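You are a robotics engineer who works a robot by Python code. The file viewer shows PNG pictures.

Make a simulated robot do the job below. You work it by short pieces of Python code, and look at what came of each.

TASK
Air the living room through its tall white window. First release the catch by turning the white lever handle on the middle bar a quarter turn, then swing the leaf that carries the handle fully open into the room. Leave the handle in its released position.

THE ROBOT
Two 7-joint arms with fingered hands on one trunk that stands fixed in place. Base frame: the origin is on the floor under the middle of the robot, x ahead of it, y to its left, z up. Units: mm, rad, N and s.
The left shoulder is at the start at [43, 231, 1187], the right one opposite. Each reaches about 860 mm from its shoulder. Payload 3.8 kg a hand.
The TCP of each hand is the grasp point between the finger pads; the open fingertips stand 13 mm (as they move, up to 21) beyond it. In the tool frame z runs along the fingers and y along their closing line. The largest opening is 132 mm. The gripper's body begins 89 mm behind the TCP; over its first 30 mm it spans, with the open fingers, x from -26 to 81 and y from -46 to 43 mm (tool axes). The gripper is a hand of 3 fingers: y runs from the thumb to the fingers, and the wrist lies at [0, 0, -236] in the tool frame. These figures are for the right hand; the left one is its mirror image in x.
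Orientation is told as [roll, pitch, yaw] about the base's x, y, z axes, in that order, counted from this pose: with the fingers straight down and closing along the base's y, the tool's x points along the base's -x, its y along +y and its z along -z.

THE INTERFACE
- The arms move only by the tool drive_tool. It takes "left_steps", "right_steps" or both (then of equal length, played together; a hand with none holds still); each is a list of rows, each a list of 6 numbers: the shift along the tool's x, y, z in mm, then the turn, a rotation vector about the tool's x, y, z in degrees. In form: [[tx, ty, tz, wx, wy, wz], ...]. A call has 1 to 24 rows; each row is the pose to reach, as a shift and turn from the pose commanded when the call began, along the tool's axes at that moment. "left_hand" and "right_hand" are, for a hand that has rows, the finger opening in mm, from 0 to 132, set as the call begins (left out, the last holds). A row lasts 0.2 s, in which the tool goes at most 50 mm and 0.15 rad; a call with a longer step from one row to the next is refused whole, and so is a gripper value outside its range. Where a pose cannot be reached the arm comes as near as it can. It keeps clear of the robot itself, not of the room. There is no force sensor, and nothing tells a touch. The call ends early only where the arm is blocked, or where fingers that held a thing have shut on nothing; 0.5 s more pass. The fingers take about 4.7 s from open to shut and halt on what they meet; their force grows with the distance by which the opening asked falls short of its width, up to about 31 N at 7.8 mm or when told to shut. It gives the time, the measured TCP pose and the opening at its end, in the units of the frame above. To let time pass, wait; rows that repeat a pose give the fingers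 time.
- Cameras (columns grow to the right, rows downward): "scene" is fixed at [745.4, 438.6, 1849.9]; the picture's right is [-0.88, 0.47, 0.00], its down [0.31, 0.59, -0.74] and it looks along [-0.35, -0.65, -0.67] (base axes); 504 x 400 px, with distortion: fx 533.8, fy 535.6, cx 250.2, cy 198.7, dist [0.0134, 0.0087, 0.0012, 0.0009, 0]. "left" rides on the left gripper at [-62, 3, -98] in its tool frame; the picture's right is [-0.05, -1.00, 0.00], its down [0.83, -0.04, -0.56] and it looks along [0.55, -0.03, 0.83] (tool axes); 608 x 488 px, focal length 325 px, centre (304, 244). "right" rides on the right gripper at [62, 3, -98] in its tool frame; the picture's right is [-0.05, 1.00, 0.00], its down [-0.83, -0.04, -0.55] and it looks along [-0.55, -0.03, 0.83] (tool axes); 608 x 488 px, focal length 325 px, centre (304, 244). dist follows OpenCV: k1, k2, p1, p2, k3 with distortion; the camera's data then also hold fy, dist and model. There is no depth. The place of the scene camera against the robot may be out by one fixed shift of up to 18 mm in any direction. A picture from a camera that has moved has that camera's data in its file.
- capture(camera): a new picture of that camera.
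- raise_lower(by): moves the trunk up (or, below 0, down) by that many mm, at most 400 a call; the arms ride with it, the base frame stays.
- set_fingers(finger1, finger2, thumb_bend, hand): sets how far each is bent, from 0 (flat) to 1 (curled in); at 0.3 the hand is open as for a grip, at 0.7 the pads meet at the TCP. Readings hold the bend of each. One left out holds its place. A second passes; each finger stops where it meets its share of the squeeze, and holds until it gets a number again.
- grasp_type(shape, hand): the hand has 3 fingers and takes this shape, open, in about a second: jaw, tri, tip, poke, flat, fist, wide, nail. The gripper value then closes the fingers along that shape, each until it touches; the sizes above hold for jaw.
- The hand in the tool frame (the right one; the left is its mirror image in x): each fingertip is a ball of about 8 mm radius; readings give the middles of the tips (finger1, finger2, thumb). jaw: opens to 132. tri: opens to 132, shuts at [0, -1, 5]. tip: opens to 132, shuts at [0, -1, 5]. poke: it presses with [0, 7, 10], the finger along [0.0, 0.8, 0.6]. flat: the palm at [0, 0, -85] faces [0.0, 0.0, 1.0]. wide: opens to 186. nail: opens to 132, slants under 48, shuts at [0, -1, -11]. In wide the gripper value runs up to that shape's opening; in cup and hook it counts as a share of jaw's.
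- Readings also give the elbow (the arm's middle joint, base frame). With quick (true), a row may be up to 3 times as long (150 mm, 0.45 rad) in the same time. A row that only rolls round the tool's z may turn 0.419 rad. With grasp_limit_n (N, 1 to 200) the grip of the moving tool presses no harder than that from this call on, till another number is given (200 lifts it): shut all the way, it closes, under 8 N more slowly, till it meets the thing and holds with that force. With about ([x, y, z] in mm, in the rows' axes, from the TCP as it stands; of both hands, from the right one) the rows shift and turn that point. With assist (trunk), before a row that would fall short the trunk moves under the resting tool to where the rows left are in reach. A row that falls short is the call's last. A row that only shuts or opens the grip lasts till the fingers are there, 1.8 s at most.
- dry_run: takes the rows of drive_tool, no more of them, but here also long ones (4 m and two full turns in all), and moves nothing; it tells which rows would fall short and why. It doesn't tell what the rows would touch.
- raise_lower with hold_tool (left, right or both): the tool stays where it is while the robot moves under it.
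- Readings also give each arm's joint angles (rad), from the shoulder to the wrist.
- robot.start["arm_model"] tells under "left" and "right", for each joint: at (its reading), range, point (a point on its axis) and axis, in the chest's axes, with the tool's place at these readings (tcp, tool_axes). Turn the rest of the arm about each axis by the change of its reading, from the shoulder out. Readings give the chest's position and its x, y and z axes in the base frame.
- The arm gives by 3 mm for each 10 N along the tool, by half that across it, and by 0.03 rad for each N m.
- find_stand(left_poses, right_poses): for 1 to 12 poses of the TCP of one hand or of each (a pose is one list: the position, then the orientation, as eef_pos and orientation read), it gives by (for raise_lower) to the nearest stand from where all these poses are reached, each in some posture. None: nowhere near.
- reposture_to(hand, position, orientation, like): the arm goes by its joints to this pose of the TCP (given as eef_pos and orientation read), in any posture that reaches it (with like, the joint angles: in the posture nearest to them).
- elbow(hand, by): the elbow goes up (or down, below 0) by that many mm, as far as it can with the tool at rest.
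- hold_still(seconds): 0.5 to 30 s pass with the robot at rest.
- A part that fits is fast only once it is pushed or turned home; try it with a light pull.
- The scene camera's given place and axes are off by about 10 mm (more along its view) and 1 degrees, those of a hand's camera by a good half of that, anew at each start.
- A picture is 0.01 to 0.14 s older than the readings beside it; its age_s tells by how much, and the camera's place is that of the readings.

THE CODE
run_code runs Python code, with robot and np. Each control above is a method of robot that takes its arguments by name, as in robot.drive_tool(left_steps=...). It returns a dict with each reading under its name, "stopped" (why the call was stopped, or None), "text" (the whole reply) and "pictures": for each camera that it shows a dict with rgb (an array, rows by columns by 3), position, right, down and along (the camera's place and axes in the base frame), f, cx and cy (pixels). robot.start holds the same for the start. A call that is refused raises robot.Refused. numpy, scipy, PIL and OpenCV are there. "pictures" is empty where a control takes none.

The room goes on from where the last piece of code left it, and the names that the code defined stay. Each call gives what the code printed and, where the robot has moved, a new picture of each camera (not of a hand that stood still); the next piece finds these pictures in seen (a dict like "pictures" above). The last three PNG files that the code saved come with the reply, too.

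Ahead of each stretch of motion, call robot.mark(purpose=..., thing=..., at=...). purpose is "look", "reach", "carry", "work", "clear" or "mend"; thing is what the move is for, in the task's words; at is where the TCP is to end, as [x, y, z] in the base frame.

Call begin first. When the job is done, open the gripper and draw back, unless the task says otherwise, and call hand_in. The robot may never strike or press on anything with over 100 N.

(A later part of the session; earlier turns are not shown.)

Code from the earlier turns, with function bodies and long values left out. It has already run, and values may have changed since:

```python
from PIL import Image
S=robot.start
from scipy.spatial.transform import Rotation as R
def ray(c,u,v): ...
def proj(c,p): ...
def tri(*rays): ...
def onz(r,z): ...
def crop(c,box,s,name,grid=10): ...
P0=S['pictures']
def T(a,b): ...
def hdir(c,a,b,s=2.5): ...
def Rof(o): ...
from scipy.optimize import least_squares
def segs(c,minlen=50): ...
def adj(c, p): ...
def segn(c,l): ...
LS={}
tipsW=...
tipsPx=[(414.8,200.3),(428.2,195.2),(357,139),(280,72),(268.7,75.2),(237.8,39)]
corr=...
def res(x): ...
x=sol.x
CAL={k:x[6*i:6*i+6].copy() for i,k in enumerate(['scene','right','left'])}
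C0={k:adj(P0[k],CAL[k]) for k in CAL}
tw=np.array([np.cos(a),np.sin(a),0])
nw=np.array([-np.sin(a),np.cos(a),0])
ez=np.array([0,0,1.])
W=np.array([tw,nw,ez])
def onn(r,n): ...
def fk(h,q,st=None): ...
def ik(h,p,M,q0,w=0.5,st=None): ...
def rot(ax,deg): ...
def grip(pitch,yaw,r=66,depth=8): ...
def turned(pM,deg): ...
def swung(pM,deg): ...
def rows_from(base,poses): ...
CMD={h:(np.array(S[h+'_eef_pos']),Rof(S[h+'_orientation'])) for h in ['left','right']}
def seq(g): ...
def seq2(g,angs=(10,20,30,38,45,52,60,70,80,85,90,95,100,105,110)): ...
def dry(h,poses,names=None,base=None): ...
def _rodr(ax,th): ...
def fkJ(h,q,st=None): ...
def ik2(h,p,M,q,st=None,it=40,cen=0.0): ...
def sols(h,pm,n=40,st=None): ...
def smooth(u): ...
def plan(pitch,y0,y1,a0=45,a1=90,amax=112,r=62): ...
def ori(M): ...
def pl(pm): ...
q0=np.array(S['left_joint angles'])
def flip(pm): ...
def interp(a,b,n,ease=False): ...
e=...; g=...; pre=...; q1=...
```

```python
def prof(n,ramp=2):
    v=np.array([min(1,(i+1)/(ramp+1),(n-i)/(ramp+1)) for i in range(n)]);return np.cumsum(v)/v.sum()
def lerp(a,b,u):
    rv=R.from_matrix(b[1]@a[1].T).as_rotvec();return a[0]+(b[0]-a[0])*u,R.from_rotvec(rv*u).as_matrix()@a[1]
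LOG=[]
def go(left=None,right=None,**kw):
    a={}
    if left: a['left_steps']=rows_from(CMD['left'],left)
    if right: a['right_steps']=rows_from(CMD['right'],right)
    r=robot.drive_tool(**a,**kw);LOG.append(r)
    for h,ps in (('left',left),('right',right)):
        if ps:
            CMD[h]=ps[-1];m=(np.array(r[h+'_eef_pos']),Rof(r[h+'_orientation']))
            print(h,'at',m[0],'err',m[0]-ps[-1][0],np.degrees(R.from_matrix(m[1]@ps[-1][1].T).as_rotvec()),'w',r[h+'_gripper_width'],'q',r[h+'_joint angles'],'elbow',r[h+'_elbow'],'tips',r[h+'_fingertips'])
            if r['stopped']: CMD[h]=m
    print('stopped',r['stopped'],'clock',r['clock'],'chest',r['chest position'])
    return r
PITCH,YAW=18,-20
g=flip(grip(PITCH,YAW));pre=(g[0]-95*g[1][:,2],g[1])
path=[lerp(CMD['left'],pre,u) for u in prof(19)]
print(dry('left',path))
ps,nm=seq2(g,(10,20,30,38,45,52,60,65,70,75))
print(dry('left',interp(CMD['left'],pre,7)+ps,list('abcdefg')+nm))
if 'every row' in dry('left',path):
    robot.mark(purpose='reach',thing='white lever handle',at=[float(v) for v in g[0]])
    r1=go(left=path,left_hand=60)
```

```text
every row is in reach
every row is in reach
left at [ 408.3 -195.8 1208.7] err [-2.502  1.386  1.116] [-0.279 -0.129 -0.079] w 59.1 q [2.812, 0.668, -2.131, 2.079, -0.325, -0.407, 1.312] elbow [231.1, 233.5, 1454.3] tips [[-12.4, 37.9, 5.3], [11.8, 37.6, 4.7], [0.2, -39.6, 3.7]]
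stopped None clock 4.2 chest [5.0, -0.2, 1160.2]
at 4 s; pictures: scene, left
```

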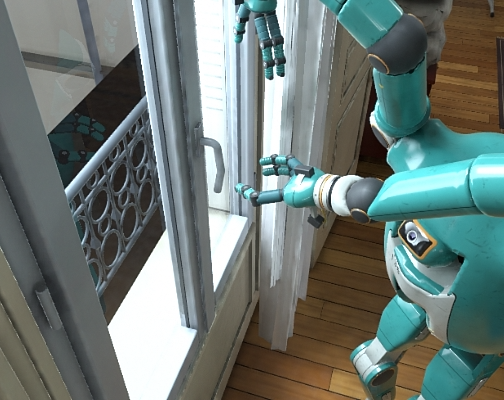

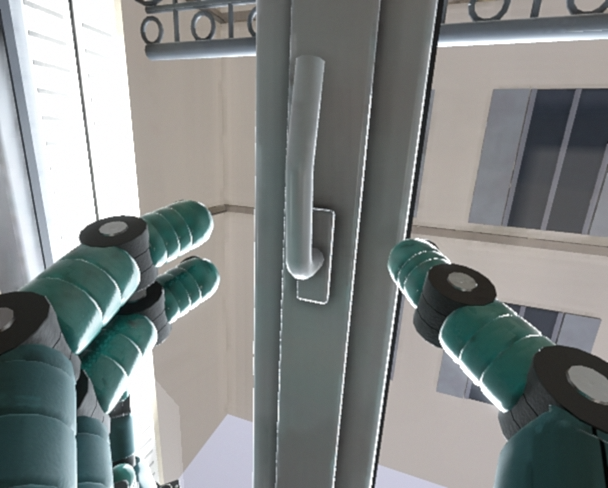

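```python
P1={k:dict(v) for k,v in seen.items()}
l1=adj(P1['left'],CAL['left'])
for j,nm in enumerate(corr): print(nm,proj(l1,x[19+3*j:22+3*j]))
tips1=[np.array(r1['left_eef_pos'])+Rof(r1['left_orientation'])@np.array(f) for f in r1['left_fingertips']]
for p in tips1: print(proj(C0['scene'],p),proj(l1,p))
crop(P1['left'],(240,40,400,320),4,'a.png')
crop(P1['scene'],(180,110,340,240),6,'b.png')
print(P1['left']['position'],r1['pictures'].keys())
```

```text
neck [320.878 251.62 ]
tip [316.372  66.344]
knee [306.98  164.679]
farcorner [-122.282 -611.739]
platetopL [328.741 296.525]
platetopR [304.517 290.95 ]
[266.787 171.985] [196.555 204.461]
[264.126 161.207] [205.058 261.344]
[240.698 188.159] [410.155 247.592]
[ 359.1  -96.7 1179.7] dict_keys([])
at 4 s; pictures: a.png, b.png
```

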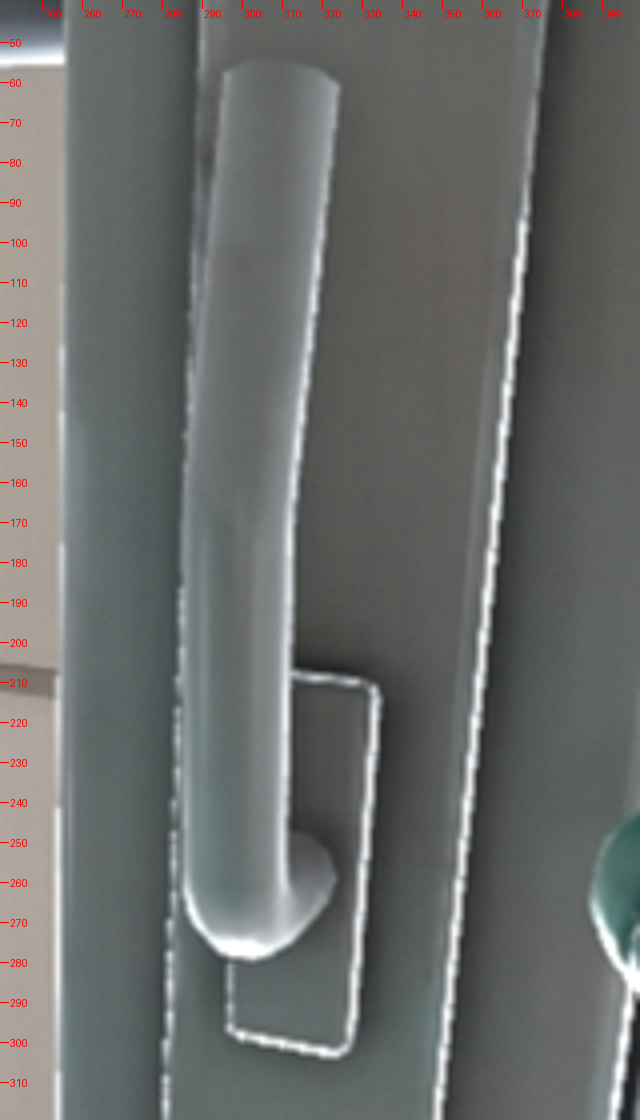

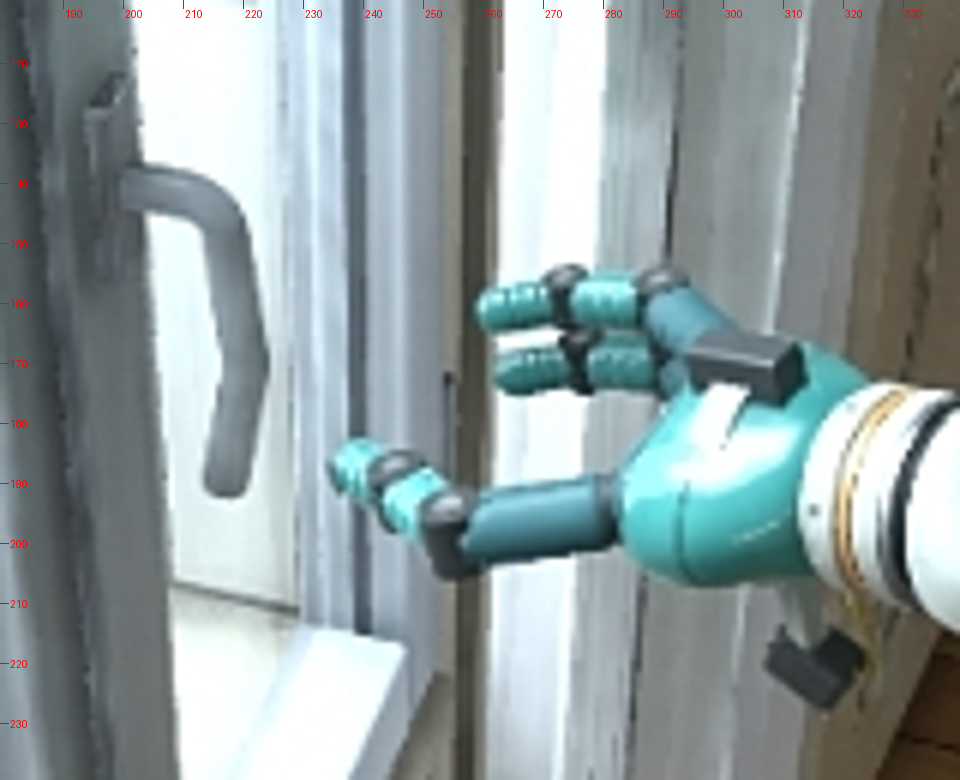

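```python
VIEWS={'scene':(P0['scene'],0),'right':(P0['right'],1),'left':(P0['left'],2),'l1':(P1['left'],2)}
LS['l1']=[(l,'v') for l in segs(P1['left'],70) if abs(segn(l1,l)[2])<0.03]+[(l,'t') for l in segs(P1['left'],70) if abs(segn(l1,l)@tw)<0.03]
LS['left']=[(l,ty) for l,ty in LS['left'] if l[0]>400]
corr['neck']['l1']=(313.3,256.5);corr['tip']['l1']=(309.5,61);corr['knee']['l1']=(299.5,165)
corr['tip']['scene']=(217,190);corr['tip']['right']=(367.5,211)
corr['platetopL']['l1']=(326.5,302.5);corr['platetopR']['l1']=(297.5,297)
tipsW2=tipsW+tips1;tipsPx2=tipsPx+[(265.6,171.5),(262.8,160.8),(238.5,187.3)]
def res(x):
    C={k:adj(c,x[6*i:6*i+6]) for k,(c,i) in VIEWS.items()}
    a=x[18];t=np.array([np.cos(a),np.sin(a),0]);r=[]
    r+=list(x[0:3]/15)+list(x[3:6]/0.015)+list(x[6:9]/5)+list(x[9:12]/0.009)+list(x[12:15]/5)+list(x[15:18]/0.009)
    for k in C:
        for l,ty in LS[k]:
            nn=segn(C[k],l);ln=np.hypot(l[2]-l[0],l[3]-l[1])
            r.append((nn[2] if ty=='v' else nn@t)/(0.5/ln+.002))
    for p,q in zip(tipsW2,tipsPx2): r+=list((proj(C['scene'],p)-q)/0.8)
    for j,(nm,o) in enumerate(corr.items()):
        for k,q in o.items(): r+=list((proj(C[k],x[19+3*j:22+3*j])-q)/(2. if k=='l1' else 1.0))
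    return np.array(r)
sol=least_squares(res,x,loss='soft_l1',x_scale='jac');x=sol.x
print(x[:18].reshape(3,6),np.degrees(x[18]))
for j,nm in enumerate(corr): print(nm,x[19+3*j:22+3*j],W@x[19+3*j:22+3*j])
print(res(x)[-54:])
CAL={k:x[6*i:6*i+6].copy() for i,k in enumerate(['scene','right','left'])}
C0={k:adj(P0[k],CAL[k]) for k in CAL};l1=adj(P1['left'],CAL['left'])
for p in tips1: print(proj(l1,p))
for n in (-560,-565,-570,-575):
    print(n,'R',W@onn(ray(C0['scene'],254.3,172),n),'L',W@onn(ray(C0['scene'],40.5,287),n),W@onn(ray(C0['scene'],55.5,325),n))
print('R hinge bottom',W@tri(ray(C0['scene'],254,192.5),ray(C0['left'],590,149))[0])
print('plate',[W@onn(ray(l1,*q),-545.4) for q in [(326.5,302.5),(297.5,297),(334,210.5)]])
print('strip',[W@onn(ray(l1,*q),-553) for q in [(364,160),(282,270)]])
angs=list(range(5,80,5))
ps=[g]+[turned(g,a) for a in range(15,91,15)]+[swung(turned(g,90),a) for a in angs]
print(dry('left',ps,['g']+[f't{a}' for a in range(15,91,15)]+angs))
```

```text
[[ -9.319  14.83  -23.934  -0.016   0.002  -0.006]
 [  0.04   -2.43   -1.278  -0.006   0.006  -0.004]
 [  3.837  -6.794   4.282   0.003  -0.007  -0.002]] 44.69178064229341
neck [ 471.024 -298.532 1246.77 ] [ 122.92  -543.945 1246.77 ]
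tip [ 450.408 -280.17  1126.157] [ 121.278 -516.386 1126.157]
knee [ 444.025 -272.354 1181.808] [ 122.273 -506.344 1181.808]
farcorner [ 235.13  -549.877  708.57 ] [-221.591 -555.471  708.57 ]
platetopL [ 478.315 -291.514 1280.598] [ 133.038 -544.12  1280.598]
platetopR [ 463.149 -306.02  1280.685] [ 112.056 -543.69  1280.685]
[-0.633  0.2   -0.174 -0.511  0.252  0.596 -0.198 -0.525 -1.443 -0.511 -1.62  -1.059  0.778  0.535  0.935  0.406  1.97   1.046  0.223 -0.466 -0.092
 -0.198  0.615  0.017 -0.527  0.036  0.195 -0.053 -0.202 -0.01  -0.121  0.255 -0.137 -0.306  0.163  0.324  1.05  -0.035 -0.252  0.255 -0.06  -0.209
 -0.163  0.278  0.24   0.299 -0.802 -0.418  0.418 -0.285 -0.063 -0.014  0.409 -0.126]
[180.951 212.378]
[191.727 271.429]
[407.492 256.696]
-560 R [-294.331 -560.     826.333] L [ 573.143 -560.    1353.974] [ 574.6   -560.    1278.765]
-565 R [-311.216 -565.     811.373] L [ 568.872 -565.    1346.687] [ 570.35  -565.    1270.385]
-570 R [-328.102 -570.     796.414] L [ 564.602 -570.    1339.401] [ 566.101 -570.    1262.004]
-575 R [-344.987 -575.     781.454] L [ 560.332 -575.    1332.114] [ 561.852 -575.    1253.624]
R hinge bottom [-304.795 -563.166  733.999]
plate [array([ 133.992, -545.4  , 1281.649]), array([ 110.799, -545.4  , 1281.877]), array([ 134.444, -545.4  , 1212.018])]
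strip [array([ 150.446, -553.   , 1177.445]), array([  93.992, -553.   , 1265.149])]
every row is in reach
at 4 s; pictures: scene
```

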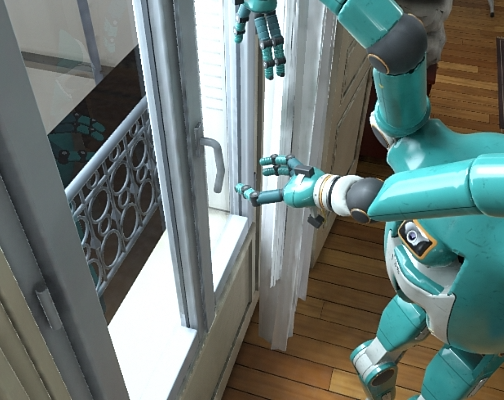

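```python
neck=W.T@np.array([122.0,-544.5,1246.7]);hinge=W.T@np.array([564,-568,0.])
def leafcoord(p,a): return W@(hinge+rot(ez,a)@(p-hinge))
def leafdist(p,a):
    t,n,_=leafcoord(p,a);return np.hypot(max(94-t,0,t-566),max(-635-n,0,n+552))
def armdist(h,q,a,st):
    e,B,_,pts=fkJ(h,q,st);L=[pts[1],pts[3],pts[4],pts[5],e-100*B[:,2]]
    return [round(min(leafdist(L[i]+(L[i+1]-L[i])*u,a) for u in np.linspace(0,1,10))) for i in range(4)]
g=flip(grip(PITCH,YAW,r=62,depth=9))
q=np.array(r1['left_joint angles'])
for i,(a,pm) in enumerate([(0,p) for p in interp(CMD['left'],g,6)]+[(0,turned(g,a)) for a in range(5,91,5)]+[(a,swung(turned(g,90),a)) for a in range(2,80,2)]):
    q,e=ik2('left',*pm,q,r1)
    if i%3==2: print(a,q,round(e),fkJ('left',q,r1)[3][3].round(),armdist('left',q,a,r1),armdist('right',r1['right_joint angles'],a,r1))
```

```text
0 [ 2.754  0.531 -2.106  1.924 -0.309 -0.394  1.324] 0 [ 243.  192. 1440.] [517, 430, 291, 169] [327, 252, 131, 131]
0 [ 2.698  0.405 -2.085  1.754 -0.299 -0.361  1.334] 0 [ 257.  154. 1419.] [480, 392, 249, 127] [327, 252, 131, 131]
0 [ 2.838  0.342 -2.208  1.734 -0.29  -0.294  1.26 ] 0 [ 220.  132. 1441.] [490, 400, 249, 127] [327, 252, 131, 131]
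0 [ 2.957  0.264 -2.315  1.712 -0.264 -0.231  1.161] 4 [ 184.  107. 1452.] [497, 405, 248, 126] [327, 252, 131, 131]
0 [ 2.957  0.226 -2.342  1.697  0.174 -0.178  0.577] 46 [ 183.   96. 1447.] [490, 398, 243, 125] [327, 252, 131, 131]
0 [ 2.957  0.288 -2.211  1.678  1.022 -0.325 -0.579] 13 [ 183.  112. 1456.] [502, 408, 247, 126] [327, 252, 131, 131]
0 [ 2.957  0.296 -2.132  1.662  1.147 -0.508 -0.959] 0 [ 181.  113. 1457.] [504, 411, 249, 127] [327, 252, 131, 131]
0 [ 2.957  0.278 -2.085  1.648  1.143 -0.666 -1.188] 0 [ 180.  107. 1455.] [501, 409, 249, 127] [327, 252, 131, 131]
6 [ 2.954  0.445 -2.066  1.864  0.922 -0.646 -1.083] 0 [ 184.  158. 1471.] [497, 405, 249, 127] [279, 205, 116, 117]
12 [ 2.928  0.621 -2.056  2.042  0.734 -0.62  -1.046] 0 [ 192.  214. 1476.] [498, 405, 249, 127] [234, 163, 110, 116]
18 [ 2.891  0.805 -2.06   2.18   0.58  -0.56  -1.065] 0 [ 198.  275. 1470.] [505, 412, 249, 127] [194, 130, 109, 113]
24 [ 2.854  0.995 -2.085  2.273  0.455 -0.444 -1.124] 0 [ 197.  336. 1453.] [498, 422, 249, 127] [164, 115, 104, 130]
30 [ 2.829  1.18  -2.134  2.316  0.357 -0.269 -1.207] 0 [ 187.  391. 1430.] [455, 431, 249, 127] [149, 114, 105, 166]
36 [ 2.825  1.342 -2.21   2.304  0.281 -0.043 -1.295] 0 [ 170.  436. 1405.] [414, 432, 249, 127] [148, 111, 111, 209]
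42 [ 2.823  1.467 -2.286  2.238  0.208  0.21  -1.365] 0 [ 155.  466. 1381.] [379, 424, 249, 127] [144, 129, 129, 257]
48 [ 2.783  1.551 -2.312  2.126  0.155  0.47  -1.429] 0 [ 147.  485. 1360.] [350, 407, 249, 127] [157, 155, 165, 305]
54 [ 2.707  1.582 -2.3    1.974  0.148  0.73  -1.514] 0 [ 149.  493. 1347.] [331, 380, 249, 127] [186, 186, 209, 351]
60 [ 2.615  1.557 -2.28   1.785  0.172  0.989 -1.61 ] 0 [ 162.  490. 1343.] [320, 345, 249, 127] [226, 226, 256, 391]
66 [ 2.506  1.485 -2.256  1.556  0.209  1.25  -1.7  ] 0 [ 187.  478. 1341.] [306, 302, 248, 127] [272, 272, 305, 427]
72 [ 2.379  1.372 -2.226  1.274  0.252  1.522 -1.775] 0 [ 222.  458. 1335.] [276, 253, 230, 127] [320, 320, 350, 458]
78 [ 2.219  1.206 -2.182  0.887  0.306  1.832 -1.82 ] 0 [ 271.  426. 1314.] [216, 195, 190, 127] [368, 368, 391, 482]
at 4 s; pictures: none, as the robot has not moved
```

```python
d=dry('left',[g]+[turned(g,a) for a in np.linspace(0,94,24)[1:]]);print(d)
if 'every row' in d:
    robot.mark(purpose='reach',thing='white lever handle',at=[float(v) for v in g[0]])
    r2=go(left=[lerp(CMD['left'],g,u) for u in prof(7)],left_hand=40)
    r2=go(left=[g],left_hand=0)
```

```text
every row is in reach
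left at [ 446.5 -280.2 1182.3] err [-1.045  0.222  0.381] [-0.16  -0.113 -0.085] w 40.4 q [2.681, 0.424, -2.049, 1.761, -0.229, -0.354, 1.234] elbow [265.1, 161.5, 1414.0] tips [[-12.1, 27.8, 5.1], [12.3, 28.5, 4.3], [0.3, -29.6, 3.8]]
stopped None clock 6.2 chest [7.5, -0.5, 1158.1]
left at [ 449.2 -284.6 1181.4] err [ 1.655 -4.178 -0.519] [-0.338 -0.003  0.   ] w 5.9 q [2.674, 0.419, -2.047, 1.747, -0.23, -0.351, 1.234] elbow [264.0, 159.6, 1414.7] tips [[-11.9, 7.0, 3.0], [12.3, -0.8, 1.8], [-0.2, -5.6, -0.3]]
stopped None clock 8.9 chest [6.9, -1.7, 1157.0]
at 9 s; pictures: scene, left
```

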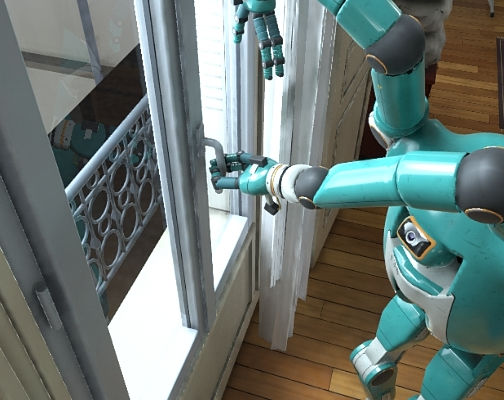

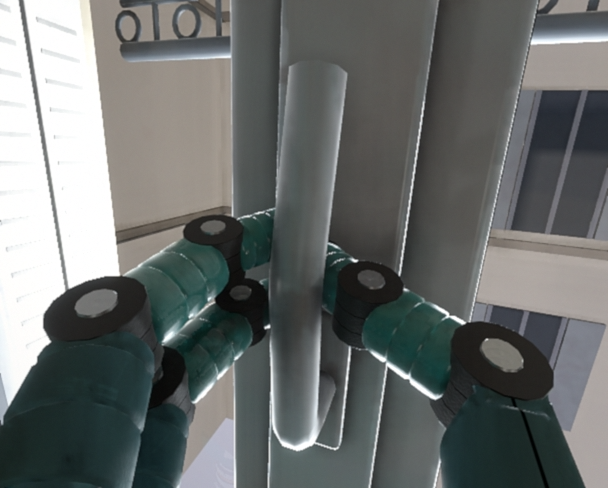

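```python
P2={k:dict(v) for k,v in seen.items()}
robot.mark(purpose='work',thing='white lever handle',at=[float(v) for v in turned(g,90)[0]])
r3=go(left=[turned(g,a) for a in (2,5,8,10)])
print(r2['left_bend'],r3['left_bend'])
```

```text
left at [ 457.7 -276.6 1183. ] err [ 2.155 -4.15   0.605] [-0.491  0.288 -0.026] w 3.4 q [2.768, 0.382, -2.129, 1.731, -0.213, -0.302, 1.178] elbow [241.3, 145.4, 1428.0] tips [[-11.9, 5.4, 3.2], [11.9, -0.5, 2.0], [-0.3, -6.6, 0.9]]
stopped None clock 10.2 chest [7.0, -1.9, 1157.1]
[0.71, 0.74, 0.69] [0.71, 0.74, 0.69]
at 10 s; pictures: scene, left
```

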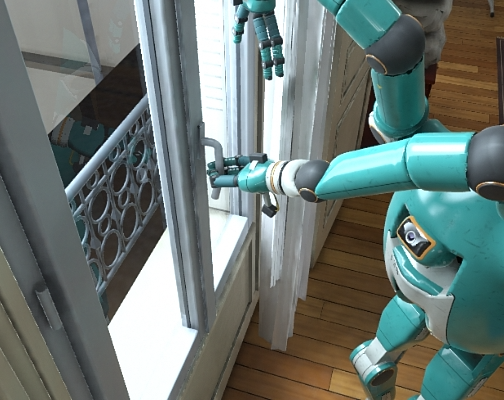

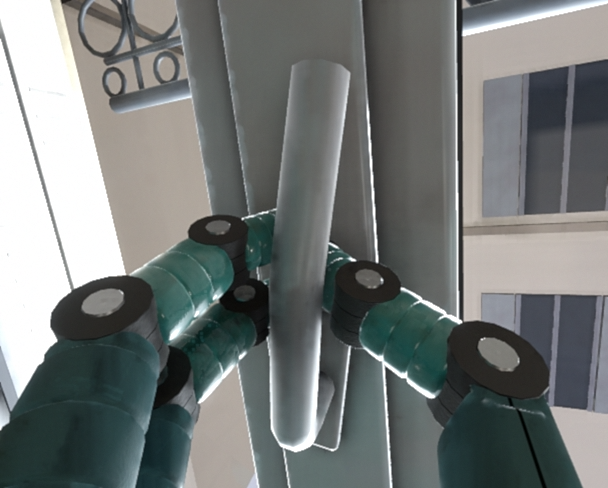

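```python
path=[turned(g,10+80*u) for u in prof(18)]
d=dry('left',path);print(d)
if 'every row' in d:
    r4=go(left=path);print(r4['left_bend'])
```

```text
every row is in reach
left at [ 494.4 -233.5 1244.6] err [-1.106 -0.872  0.828] [-0.215 -0.173  0.089] w 1.0 q [2.951, 0.29, -2.058, 1.649, 1.145, -0.696, -1.208] elbow [186.7, 105.9, 1451.9] tips [[-12.5, 8.4, 5.0], [11.9, 3.6, 5.5], [0.1, -8.8, 1.9]]
stopped None clock 14.4 chest [7.0, -0.8, 1157.7]
[0.7, 0.72, 0.69]
at 14 s; pictures: scene, left
```

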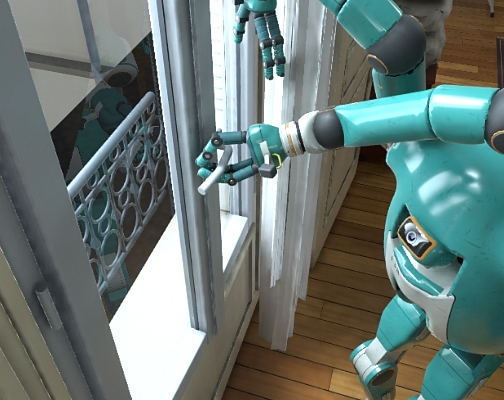

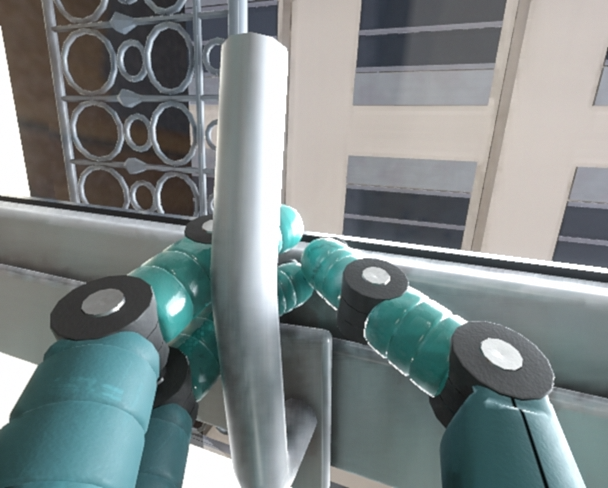

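```python
P4={k:dict(v) for k,v in seen.items()}
from PIL import ImageDraw
# handle model in window coords relative to the neck (t,n,z), lever down
HM={'neck':(0,0,0),'b0':(0,22,0),'b1':(0,31,-4),'b2':(0,34.5,-14),'knee':(0,38,-65),'tip':(0,28,-120.5)}
PL=[(-11.5,0,35),(11.5,0,35),(11.5,0,-35),(-11.5,0,-35),(-11.5,0,35)]
def hpt(v,th,a):
    p=neck+rot(-nw,th)@(W.T@np.array(v,float));return hinge+rot(-ez,a)@(p-hinge)
def lpt(v,a): return hinge+rot(-ez,a)@(W.T@np.array(v,float)-hinge)
def overlay(c,th,a,name,box=None,s=2,extra=()):
    box=box or (0,0,c['rgb'].shape[1],c['rgb'].shape[0])
    im=Image.fromarray(c['rgb']).crop(box).resize(((box[2]-box[0])*s,(box[3]-box[1])*s),Image.BICUBIC);d=ImageDraw.Draw(im)
    def L(ps,col):
        ps=[p for p in ps if (p-c['position'])@c['along']>20]
        if len(ps)>1: d.line([tuple((proj(c,p)-box[:2]+.5)*s) for p in ps],fill=col,width=1)
    L([hpt(v,th,a) for v in HM.values()],'red');L([hpt(v,th,a) for v in PL],'yellow')
    for t in (94,150.4): L([lpt((t,-553,z),a) for z in range(650,1700,50)],'lime')
    for t,n in extra: L([lpt((t,n,z),a) for z in range(650,1700,50)],'magenta')
    im.save(name)
l4=adj(P4['left'],CAL['left']);s4=adj(P4['scene'],CAL['scene'])
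print(W@tri(ray(l4,254,42),ray(s4,203,190))[0])
overlay(l4,85,2.3,'a.png');overlay(s4,85,2.3,'b.png',(160,100,280,230),8)
overlay(adj(P2['left'],CAL['left']),0,0,'c.png')
```

```text
[ 245.182 -491.413 1241.139]
at 14 s; pictures: a.png, b.png, c.png
```

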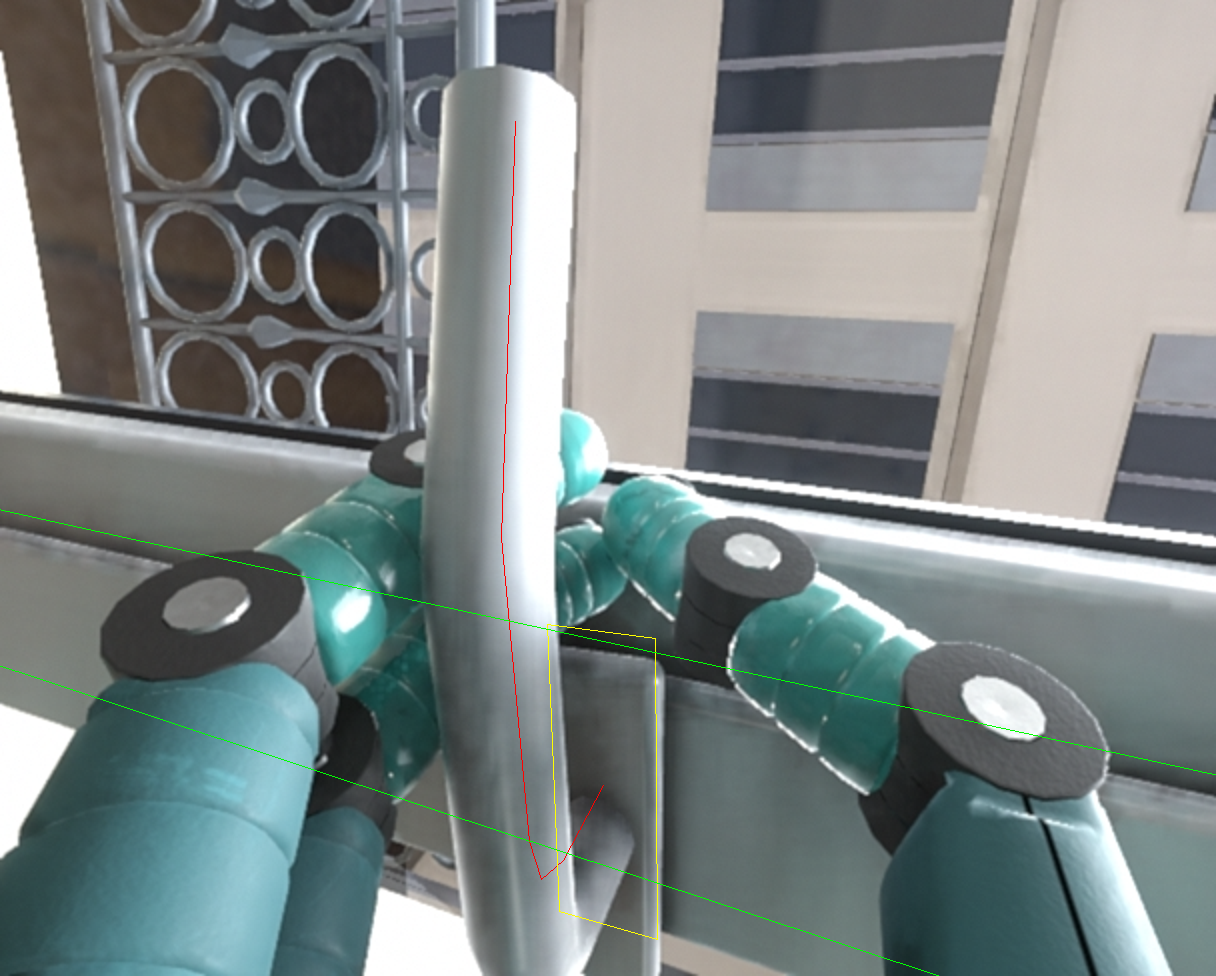

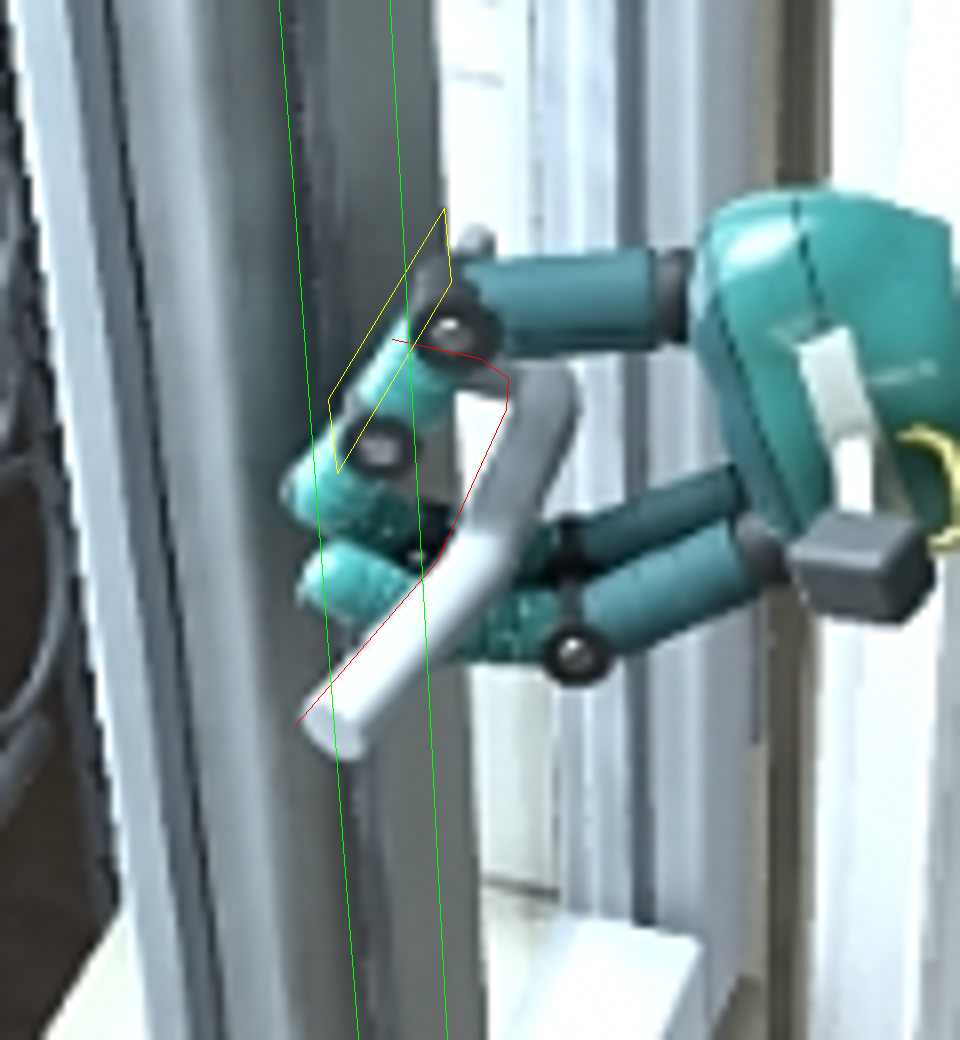

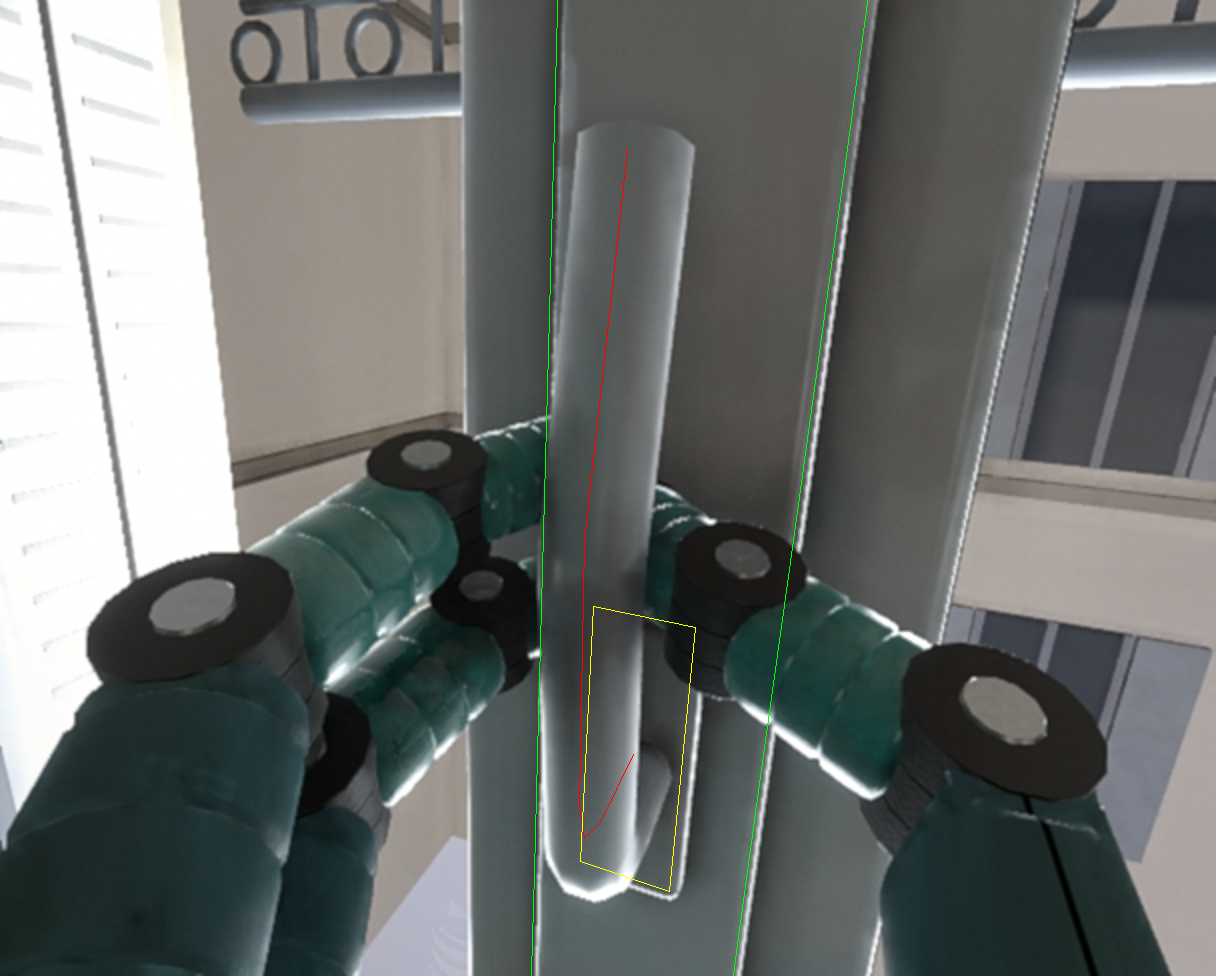

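```python
def meas(r,h='left'): return np.array(r[h+'_eef_pos']),Rof(r[h+'_orientation'])
p4,M4=meas(r4)
def toolpt(c,u,v,xp,pm):
    o,d=ray(c,u,v);o=pm[1].T@(o-pm[0]);d=pm[1].T@d;return o+d*(xp-o[0])/d[0]
for nm,u,v,xp in [('f1 pip',103,302,-23),('f1 dip',212,227,-22),('th pip',502,354,-11),('th dip',375,275,-10),('th tip',325,260,0),('f1 tip',279,228,-12.3)]:
    print(nm,toolpt(l4,u,v,xp,(p4,M4)),toolpt(P4['left'],u,v,xp,(p4,M4)))
for pitch,yaw in [(35,-20),(35,-40),(35,-55),(45,-20),(45,-40),(45,-55),(55,-20),(55,-40),(55,-55)]:
    q=np.array([2.379,1.372,-2.226,1.274,0.252,1.522,-1.775]);best=None
    for a in range(72,115):
        q,e=ik2('left',*swung(turned(flip(grip(pitch,yaw,depth=18)),90),a),q,r4)
        if e<1 and q[3]>.45: best=(a,q.copy(),armdist('left',q,a,r4))
    print(pitch,yaw,best)
```

```text
f1 pip [-23.     33.108 -46.145] [-23.     33.417 -57.01 ]
f1 dip [-22.     20.748 -16.54 ] [-22.     21.928 -29.941]
th pip [-11.    -45.649 -44.546] [-11.    -39.631 -55.15 ]
th dip [-10.    -23.512 -18.444] [-10.    -19.064 -30.615]
th tip [  0.    -11.333   1.312] [  0.     -7.92  -11.295]
f1 tip [-12.3     4.55    0.768] [-12.3     7.037 -12.869]
35 -20 (87, array([ 2.094,  1.128, -2.153,  0.595,  0.405,  1.885, -1.849]), [183, 154, 148, 109])
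35 -40 (89, array([ 2.181,  1.089, -2.173,  0.518,  0.158,  1.864, -2.042]), [169, 140, 125, 97])
35 -55 (91, array([ 2.264,  1.096, -2.188,  0.565, -0.03 ,  1.769, -2.198]), [172, 140, 107, 84])
45 -20 (91, array([ 2.037,  1.107, -2.143,  0.486,  0.468,  1.862, -1.855]), [173, 151, 140, 100])
45 -40 (92, array([ 2.161,  1.141, -2.163,  0.565,  0.217,  1.751, -2.088]), [183, 157, 132, 90])
45 -55 (94, array([ 2.22 ,  1.14 , -2.16 ,  0.577,  0.051,  1.678, -2.259]), [185, 155, 117, 79])
55 -20 (94, array([ 2.044,  1.159, -2.157,  0.566,  0.506,  1.73 , -1.895]), [189, 167, 144, 90])
55 -40 (95, array([ 2.131,  1.183, -2.147,  0.608,  0.288,  1.641, -2.139]), [197, 171, 137, 81])
55 -55 (97, array([ 2.147,  1.171, -2.084,  0.572,  0.12 ,  1.601, -2.315]), [196, 165, 125, 72])
at 14 s; pictures: none, as the robot has not moved
```

```python
FING=[np.array([(-12.3,8.4,5),(-12.3,23.7,-16.5),(-12.3,36,-46),(-12.3,28,-90)]),
      np.array([(12,3.6,5.5),(12,20,-16),(12,34,-46),(12,28,-90)]),
      np.array([(0,-8.8,2),(0,-20.5,-18.4),(0,-42.6,-44.5),(0,-30,-90)])]
def dens(P,k=12): return np.concatenate([np.linspace(P[i],P[i+1],k) for i in range(len(P)-1)])
FP=np.concatenate([dens(f) for f in FING])
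LP=dens(np.array([hpt(v,90,0) for v in HM.values()]),40)
def ring(pitch,yaw,r,depth,dy):
    p,M=turned(flip(grip(pitch,yaw,r=r,depth=depth)),90);return p-M[:,1]*dy,M
def gap(pm):
    Q=pm[0]+FP@pm[1].T;return np.linalg.norm(Q[:,None]-LP[None],axis=2).min()-15.7
def seat(pitch,yaw,r):
    best=(99,0)
    for dy in np.arange(-14,10,.5):
        d=42
        if gap(ring(pitch,yaw,r,d,dy))<0: continue
        while gap(ring(pitch,yaw,r,d-.5,dy))>0 and d>-10: d-=.5
        best=min(best,(d,dy))
    return best
for p_,y_,r_ in [(18,-20,62),(18,-20,55),(26,-20,53),(34,-22,50),(42,-24,47),(50,-25,44),(55,-25,42)]:
    d,dy=seat(p_,y_,r_);pm=ring(p_,y_,r_,d,dy)
    Q=(pm[0]+FP@pm[1].T)@W.T
    q=np.array([2.379,1.372,-2.226,1.274,0.252,1.522,-1.775]);best=None
    for a in range(72,105):
        q,e=ik2('left',*swung(pm,a),q,r4)
        if e<1 and q[3]>.45: best=a
    print(p_,y_,r_,'seat',d,dy,'nearest to leaf',Q[Q[:,1].argmin()],'tcp',W@pm[0],'max',best)
print(W@CMD['left'][0])
```

```text
18 -20 62 seat 16.0 -0.5 nearest to leaf [ 179.231 -527.797 1234.585] tcp [ 188.944 -520.628 1241.026] max 81
18 -20 55 seat 15.5 0.0 nearest to leaf [ 172.077 -527.521 1235.218] tcp [ 181.79  -520.352 1241.658] max 81
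26 -20 53 seat 17.5 -0.5 nearest to leaf [ 174.297 -529.467 1233.978] tcp [ 182.671 -521.109 1240.851] max 84
34 -22 50 seat 20.0 -1.5 nearest to leaf [ 176.311 -530.412 1231.538] tcp [ 183.184 -521.311 1239.098] max 88
42 -24 47 seat 23.0 -2.5 nearest to leaf [ 179.152 -530.703 1229.247] tcp [ 184.39  -521.098 1237.464] max 91
50 -25 44 seat 27.0 -3.5 nearest to leaf [ 183.183 -530.764 1227.552] tcp [ 186.683 -520.75  1236.193] max 93
55 -25 42 seat 30.5 -4.5 nearest to leaf [ 186.607 -530.7   1226.478] tcp [ 188.984 -520.453 1235.228] max 95
[ 186.781 -514.543 1243.772]
at 14 s; pictures: none, as the robot has not moved
```

```python
def pullpose(a,a0=38,a1=90,pm=51):
    u=smooth((a-a0)/(a1-a0));pitch=18+(pm-18)*u;yaw=-20-5*u
    M=turned(flip(grip(pitch,yaw)),90)[1]
    p=W.T@np.array([186.8,-520.8,np.interp(pitch,[18,26,34,42,50,55],[1242,1241.3,1239.8,1238.2,1237,1236])])
    return swung((p,M),a)
angs=np.linspace(0,92,24)[1:]
print(dry('left',[pullpose(a) for a in angs],list(angs.round())))
q=np.array(r4['left_joint angles'])
for a in range(0,95):
    q,e=ik2('left',*pullpose(a),q,r4)
    if a%6==0 or a>88: print(a,q,round(e),fkJ('left',q,r4)[3][3].round(),armdist('left',q,a,r4))
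A1=-0.5+45.5*prof(24,3);print(A1)
print(dry('left',[pullpose(a) for a in A1]))
```

```text
every row is in reach
0 [ 2.938  0.28  -2.062  1.628  1.147 -0.686 -1.221] 0 [ 189.  107. 1449.] [494, 402, 243, 121]
6 [ 2.944  0.442 -2.051  1.846  0.936 -0.656 -1.111] 0 [ 191.  156. 1466.] [492, 399, 243, 121]
12 [ 2.919  0.616 -2.039  2.025  0.754 -0.628 -1.074] 0 [ 199.  212. 1471.] [492, 400, 243, 121]
18 [ 2.883  0.798 -2.04   2.166  0.604 -0.568 -1.091] 0 [ 204.  272. 1465.] [500, 406, 243, 121]
24 [ 2.847  0.986 -2.063  2.263  0.483 -0.455 -1.149] 0 [ 203.  332. 1450.] [495, 416, 243, 121]
30 [ 2.824  1.169 -2.112  2.311  0.391 -0.282 -1.233] 0 [ 193.  387. 1428.] [453, 425, 243, 121]
36 [ 2.825  1.329 -2.194  2.304  0.319 -0.058 -1.322] 0 [ 175.  431. 1404.] [412, 427, 243, 121]
42 [ 2.847  1.451 -2.294  2.25   0.245  0.181 -1.386] 0 [ 157.  462. 1383.] [377, 418, 242, 120]
48 [ 2.872  1.543 -2.379  2.18   0.164  0.374 -1.419] 0 [ 142.  482. 1365.] [349, 403, 238, 119]
54 [ 2.88   1.618 -2.429  2.1    0.092  0.528 -1.451] 0 [ 131.  497. 1348.] [331, 384, 231, 115]
60 [ 2.859  1.673 -2.446  2.009  0.051  0.657 -1.507] 0 [ 125.  507. 1333.] [324, 363, 222, 111]
66 [ 2.807  1.698 -2.44   1.9    0.055  0.773 -1.597] 0 [ 125.  512. 1324.] [322, 341, 212, 105]
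72 [ 2.725  1.683 -2.419  1.765  0.105  0.895 -1.719] 0 [ 133.  511. 1322.] [318, 318, 203, 99]
78 [ 2.61   1.624 -2.389  1.587  0.19   1.044 -1.85 ] 0 [ 152.  503. 1324.] [315, 291, 196, 94]
84 [ 2.46   1.517 -2.348  1.344  0.289  1.244 -1.96 ] 0 [ 187.  487. 1325.] [300, 258, 189, 90]
89 [ 2.299  1.377 -2.301  1.046  0.374  1.476 -2.008] 0 [ 231.  464. 1315.] [263, 221, 177, 88]
90 [ 2.26   1.341 -2.289  0.968  0.393  1.533 -2.011] 0 [ 242.  457. 1311.] [251, 212, 173, 88]
91 [ 2.219  1.301 -2.276  0.88   0.413  1.594 -2.01 ] 0 [ 253.  450. 1305.] [237, 202, 168, 88]
92 [ 2.173  1.257 -2.262  0.78   0.434  1.661 -2.004] 0 [ 266.  442. 1298.] [222, 192, 162, 88]
93 [ 2.121  1.204 -2.244  0.66   0.459  1.736 -1.991] 0 [ 281.  432. 1287.] [204, 180, 155, 88]
94 [ 2.055  1.136 -2.221  0.498  0.492  1.829 -1.965] 0 [ 298.  419. 1272.] [182, 164, 145, 88]
[ 0.042  1.125  2.75   4.917  7.083  9.25  11.417 13.583 15.75  17.917 20.083 22.25  24.417 26.583 28.75  30.917 33.083 35.25  37.417 39.583 41.75
 43.375 44.458 45.   ]
every row is in reach
at 14 s; pictures: scene
```

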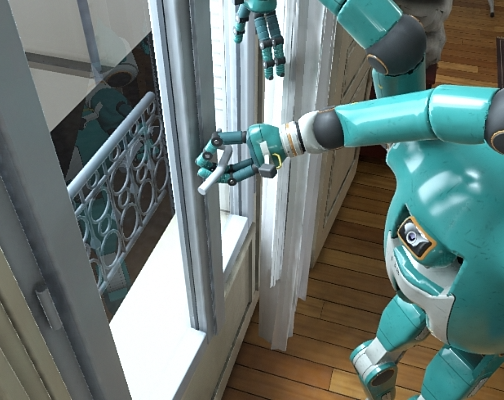

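```python
v=np.array([.6,1,1.2,1.5,2,2.4]+[2.7]*14+[2.2,1.6,1.,.5]);A1=1+np.cumsum(v);print(A1)
path=[pullpose(a) for a in A1]
d=dry('left',path);print(d)
if 'every row' in d:
    robot.mark(purpose='work',thing='window leaf that carries the handle',at=[float(v) for v in pullpose(90)[0]])
    r5=go(left=path);print(r5['left_bend'])
```

```text
[ 1.6  2.6  3.8  5.3  7.3  9.7 12.4 15.1 17.8 20.5 23.2 25.9 28.6 31.3 34.  36.7 39.4 42.1 44.8 47.5 49.7 51.3 52.3 52.8]
every row is in reach
left at [ 433.3   92.7 1242.5] err [-0.006 -1.671  1.069] [-0.225  0.179  0.068] w 0.0 q [2.651, 1.651, -2.15, 2.126, -0.077, 0.49, -1.269] elbow [139.0, 505.0, 1331.7] tips [[-12.2, 2.9, 4.5], [12.4, 0.2, 5.0], [0.2, -0.2, -0.8]]
stopped None clock 19.5 chest [4.6, -0.1, 1159.9]
[0.72, 0.73, 0.73]
at 20 s; pictures: scene, left
```

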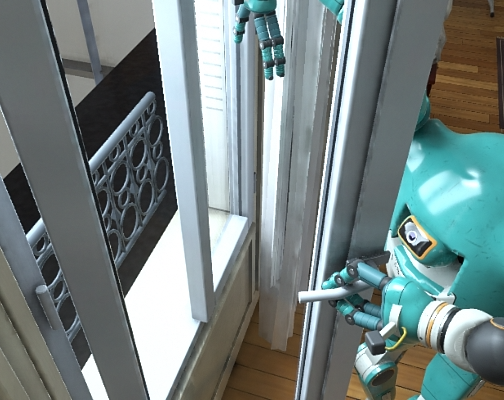

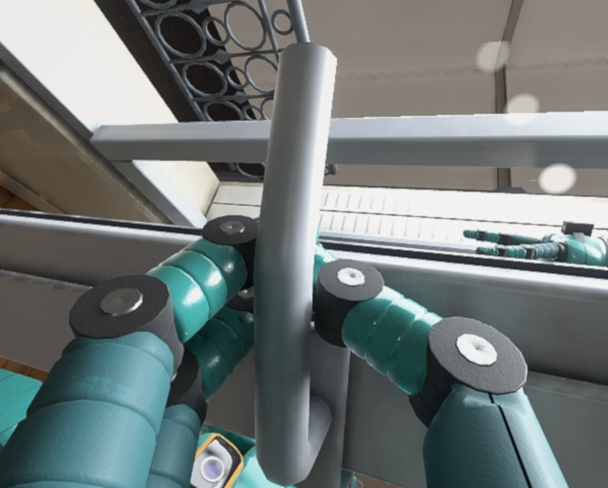

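```python
P5={k:dict(v) for k,v in seen.items()}
l5=adj(P5['left'],CAL['left']);s5=adj(P5['scene'],CAL['scene'])
p,e=tri(ray(l5,308,52),ray(s5,301,297));print(p,e,leafcoord(p,52.8),leafcoord(p,53.5),W@hpt(HM['tip'],90,0))
overlay(l5,90,53.5,'a.png');overlay(s5,90,53.5,'b.png',(280,220,440,370),6)
```

```text
[ 493.775   98.242 1249.924] [0.5, 0.5] [ 246.163 -508.655 1249.924] [ 245.462 -512.542 1249.924] [ 242.5 -516.5 1246.7]
at 20 s; pictures: a.png, b.png
```

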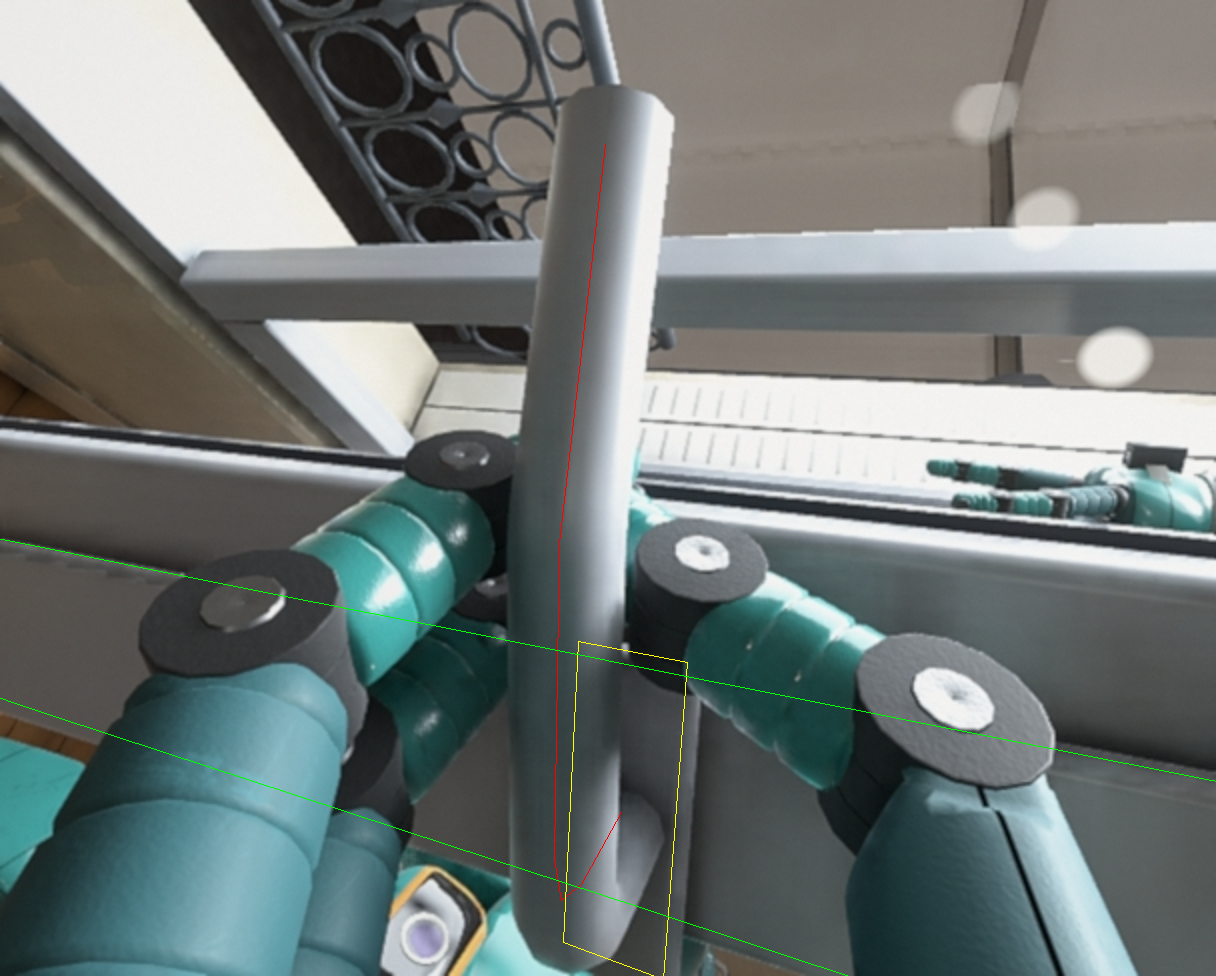

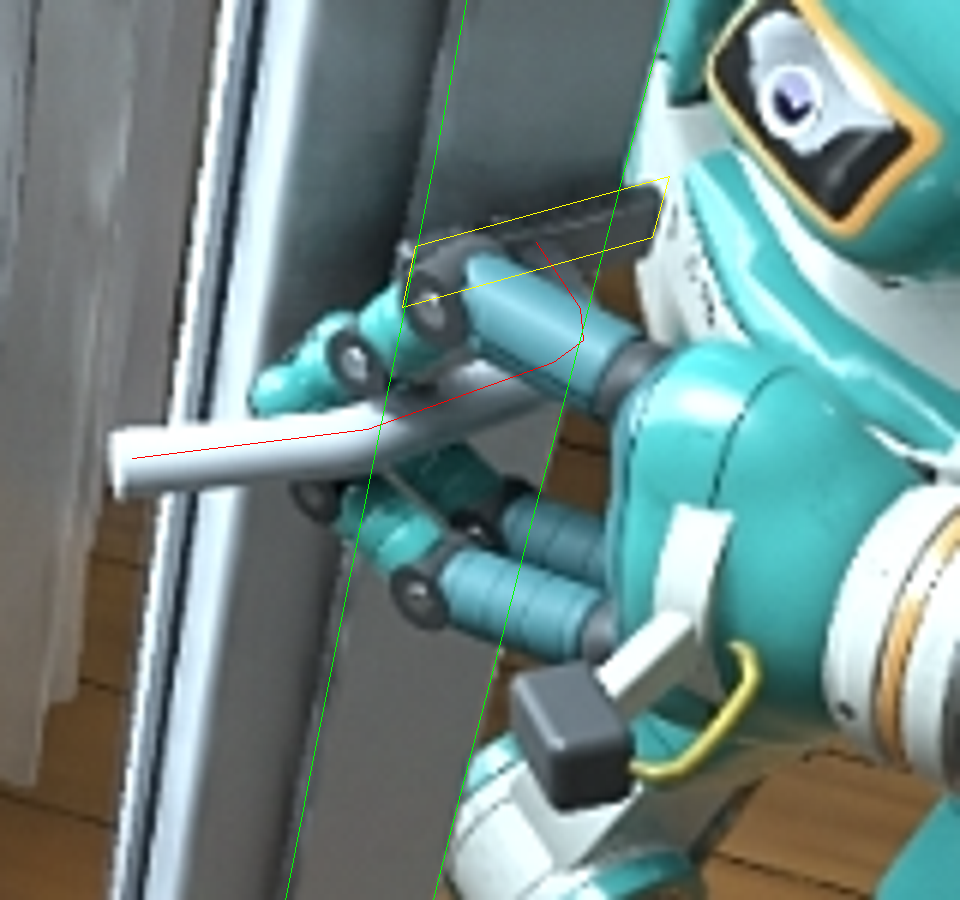

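```python
A2=52.8+(79.5-52.8)*prof(15,3)
path=[pullpose(a) for a in A2]
d=dry('left',path+[pullpose(a) for a in (82,85,88,90,91,92,93)]);print(d)
if 'every row' in dry('left',path):
    r6=go(left=path,grasp_limit_n=12);print(r6['left_bend'])
```

```text
every row is in reach
left at [ 518.5  249.1 1236.7] err [ 1.746  0.283 -0.674] [-0.295  0.26   0.137] w 0.0 q [2.311, 1.655, -2.026, 1.545, 0.082, 1.068, -1.768] elbow [162.5, 512.2, 1302.8] tips [[-12.8, 3.3, 4.3], [12.0, 0.1, 6.3], [0.6, -1.0, 2.8]]
stopped None clock 23.3 chest [4.9, -0.1, 1159.4]
[0.72, 0.72, 0.71]
at 23 s; pictures: scene, left
```

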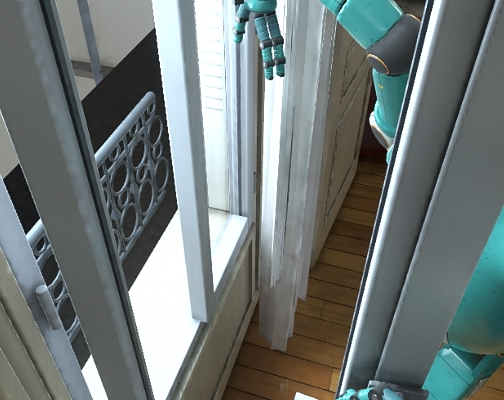

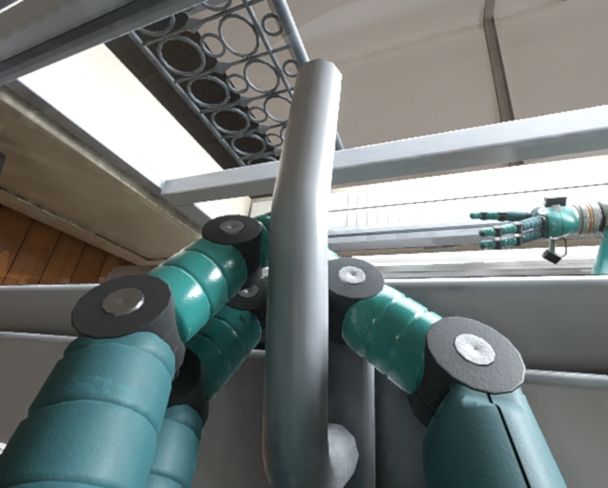

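```python
P6={k:dict(v) for k,v in seen.items()}
l6=adj(P6['left'],CAL['left']);s6=adj(P6['scene'],CAL['scene'])
overlay(l6,90,80.7,'a.png');overlay(s6,90,80.7,'b.png',s=3,extra=[(188,-586)])
```

```text
at 23 s; pictures: a.png, b.png
```

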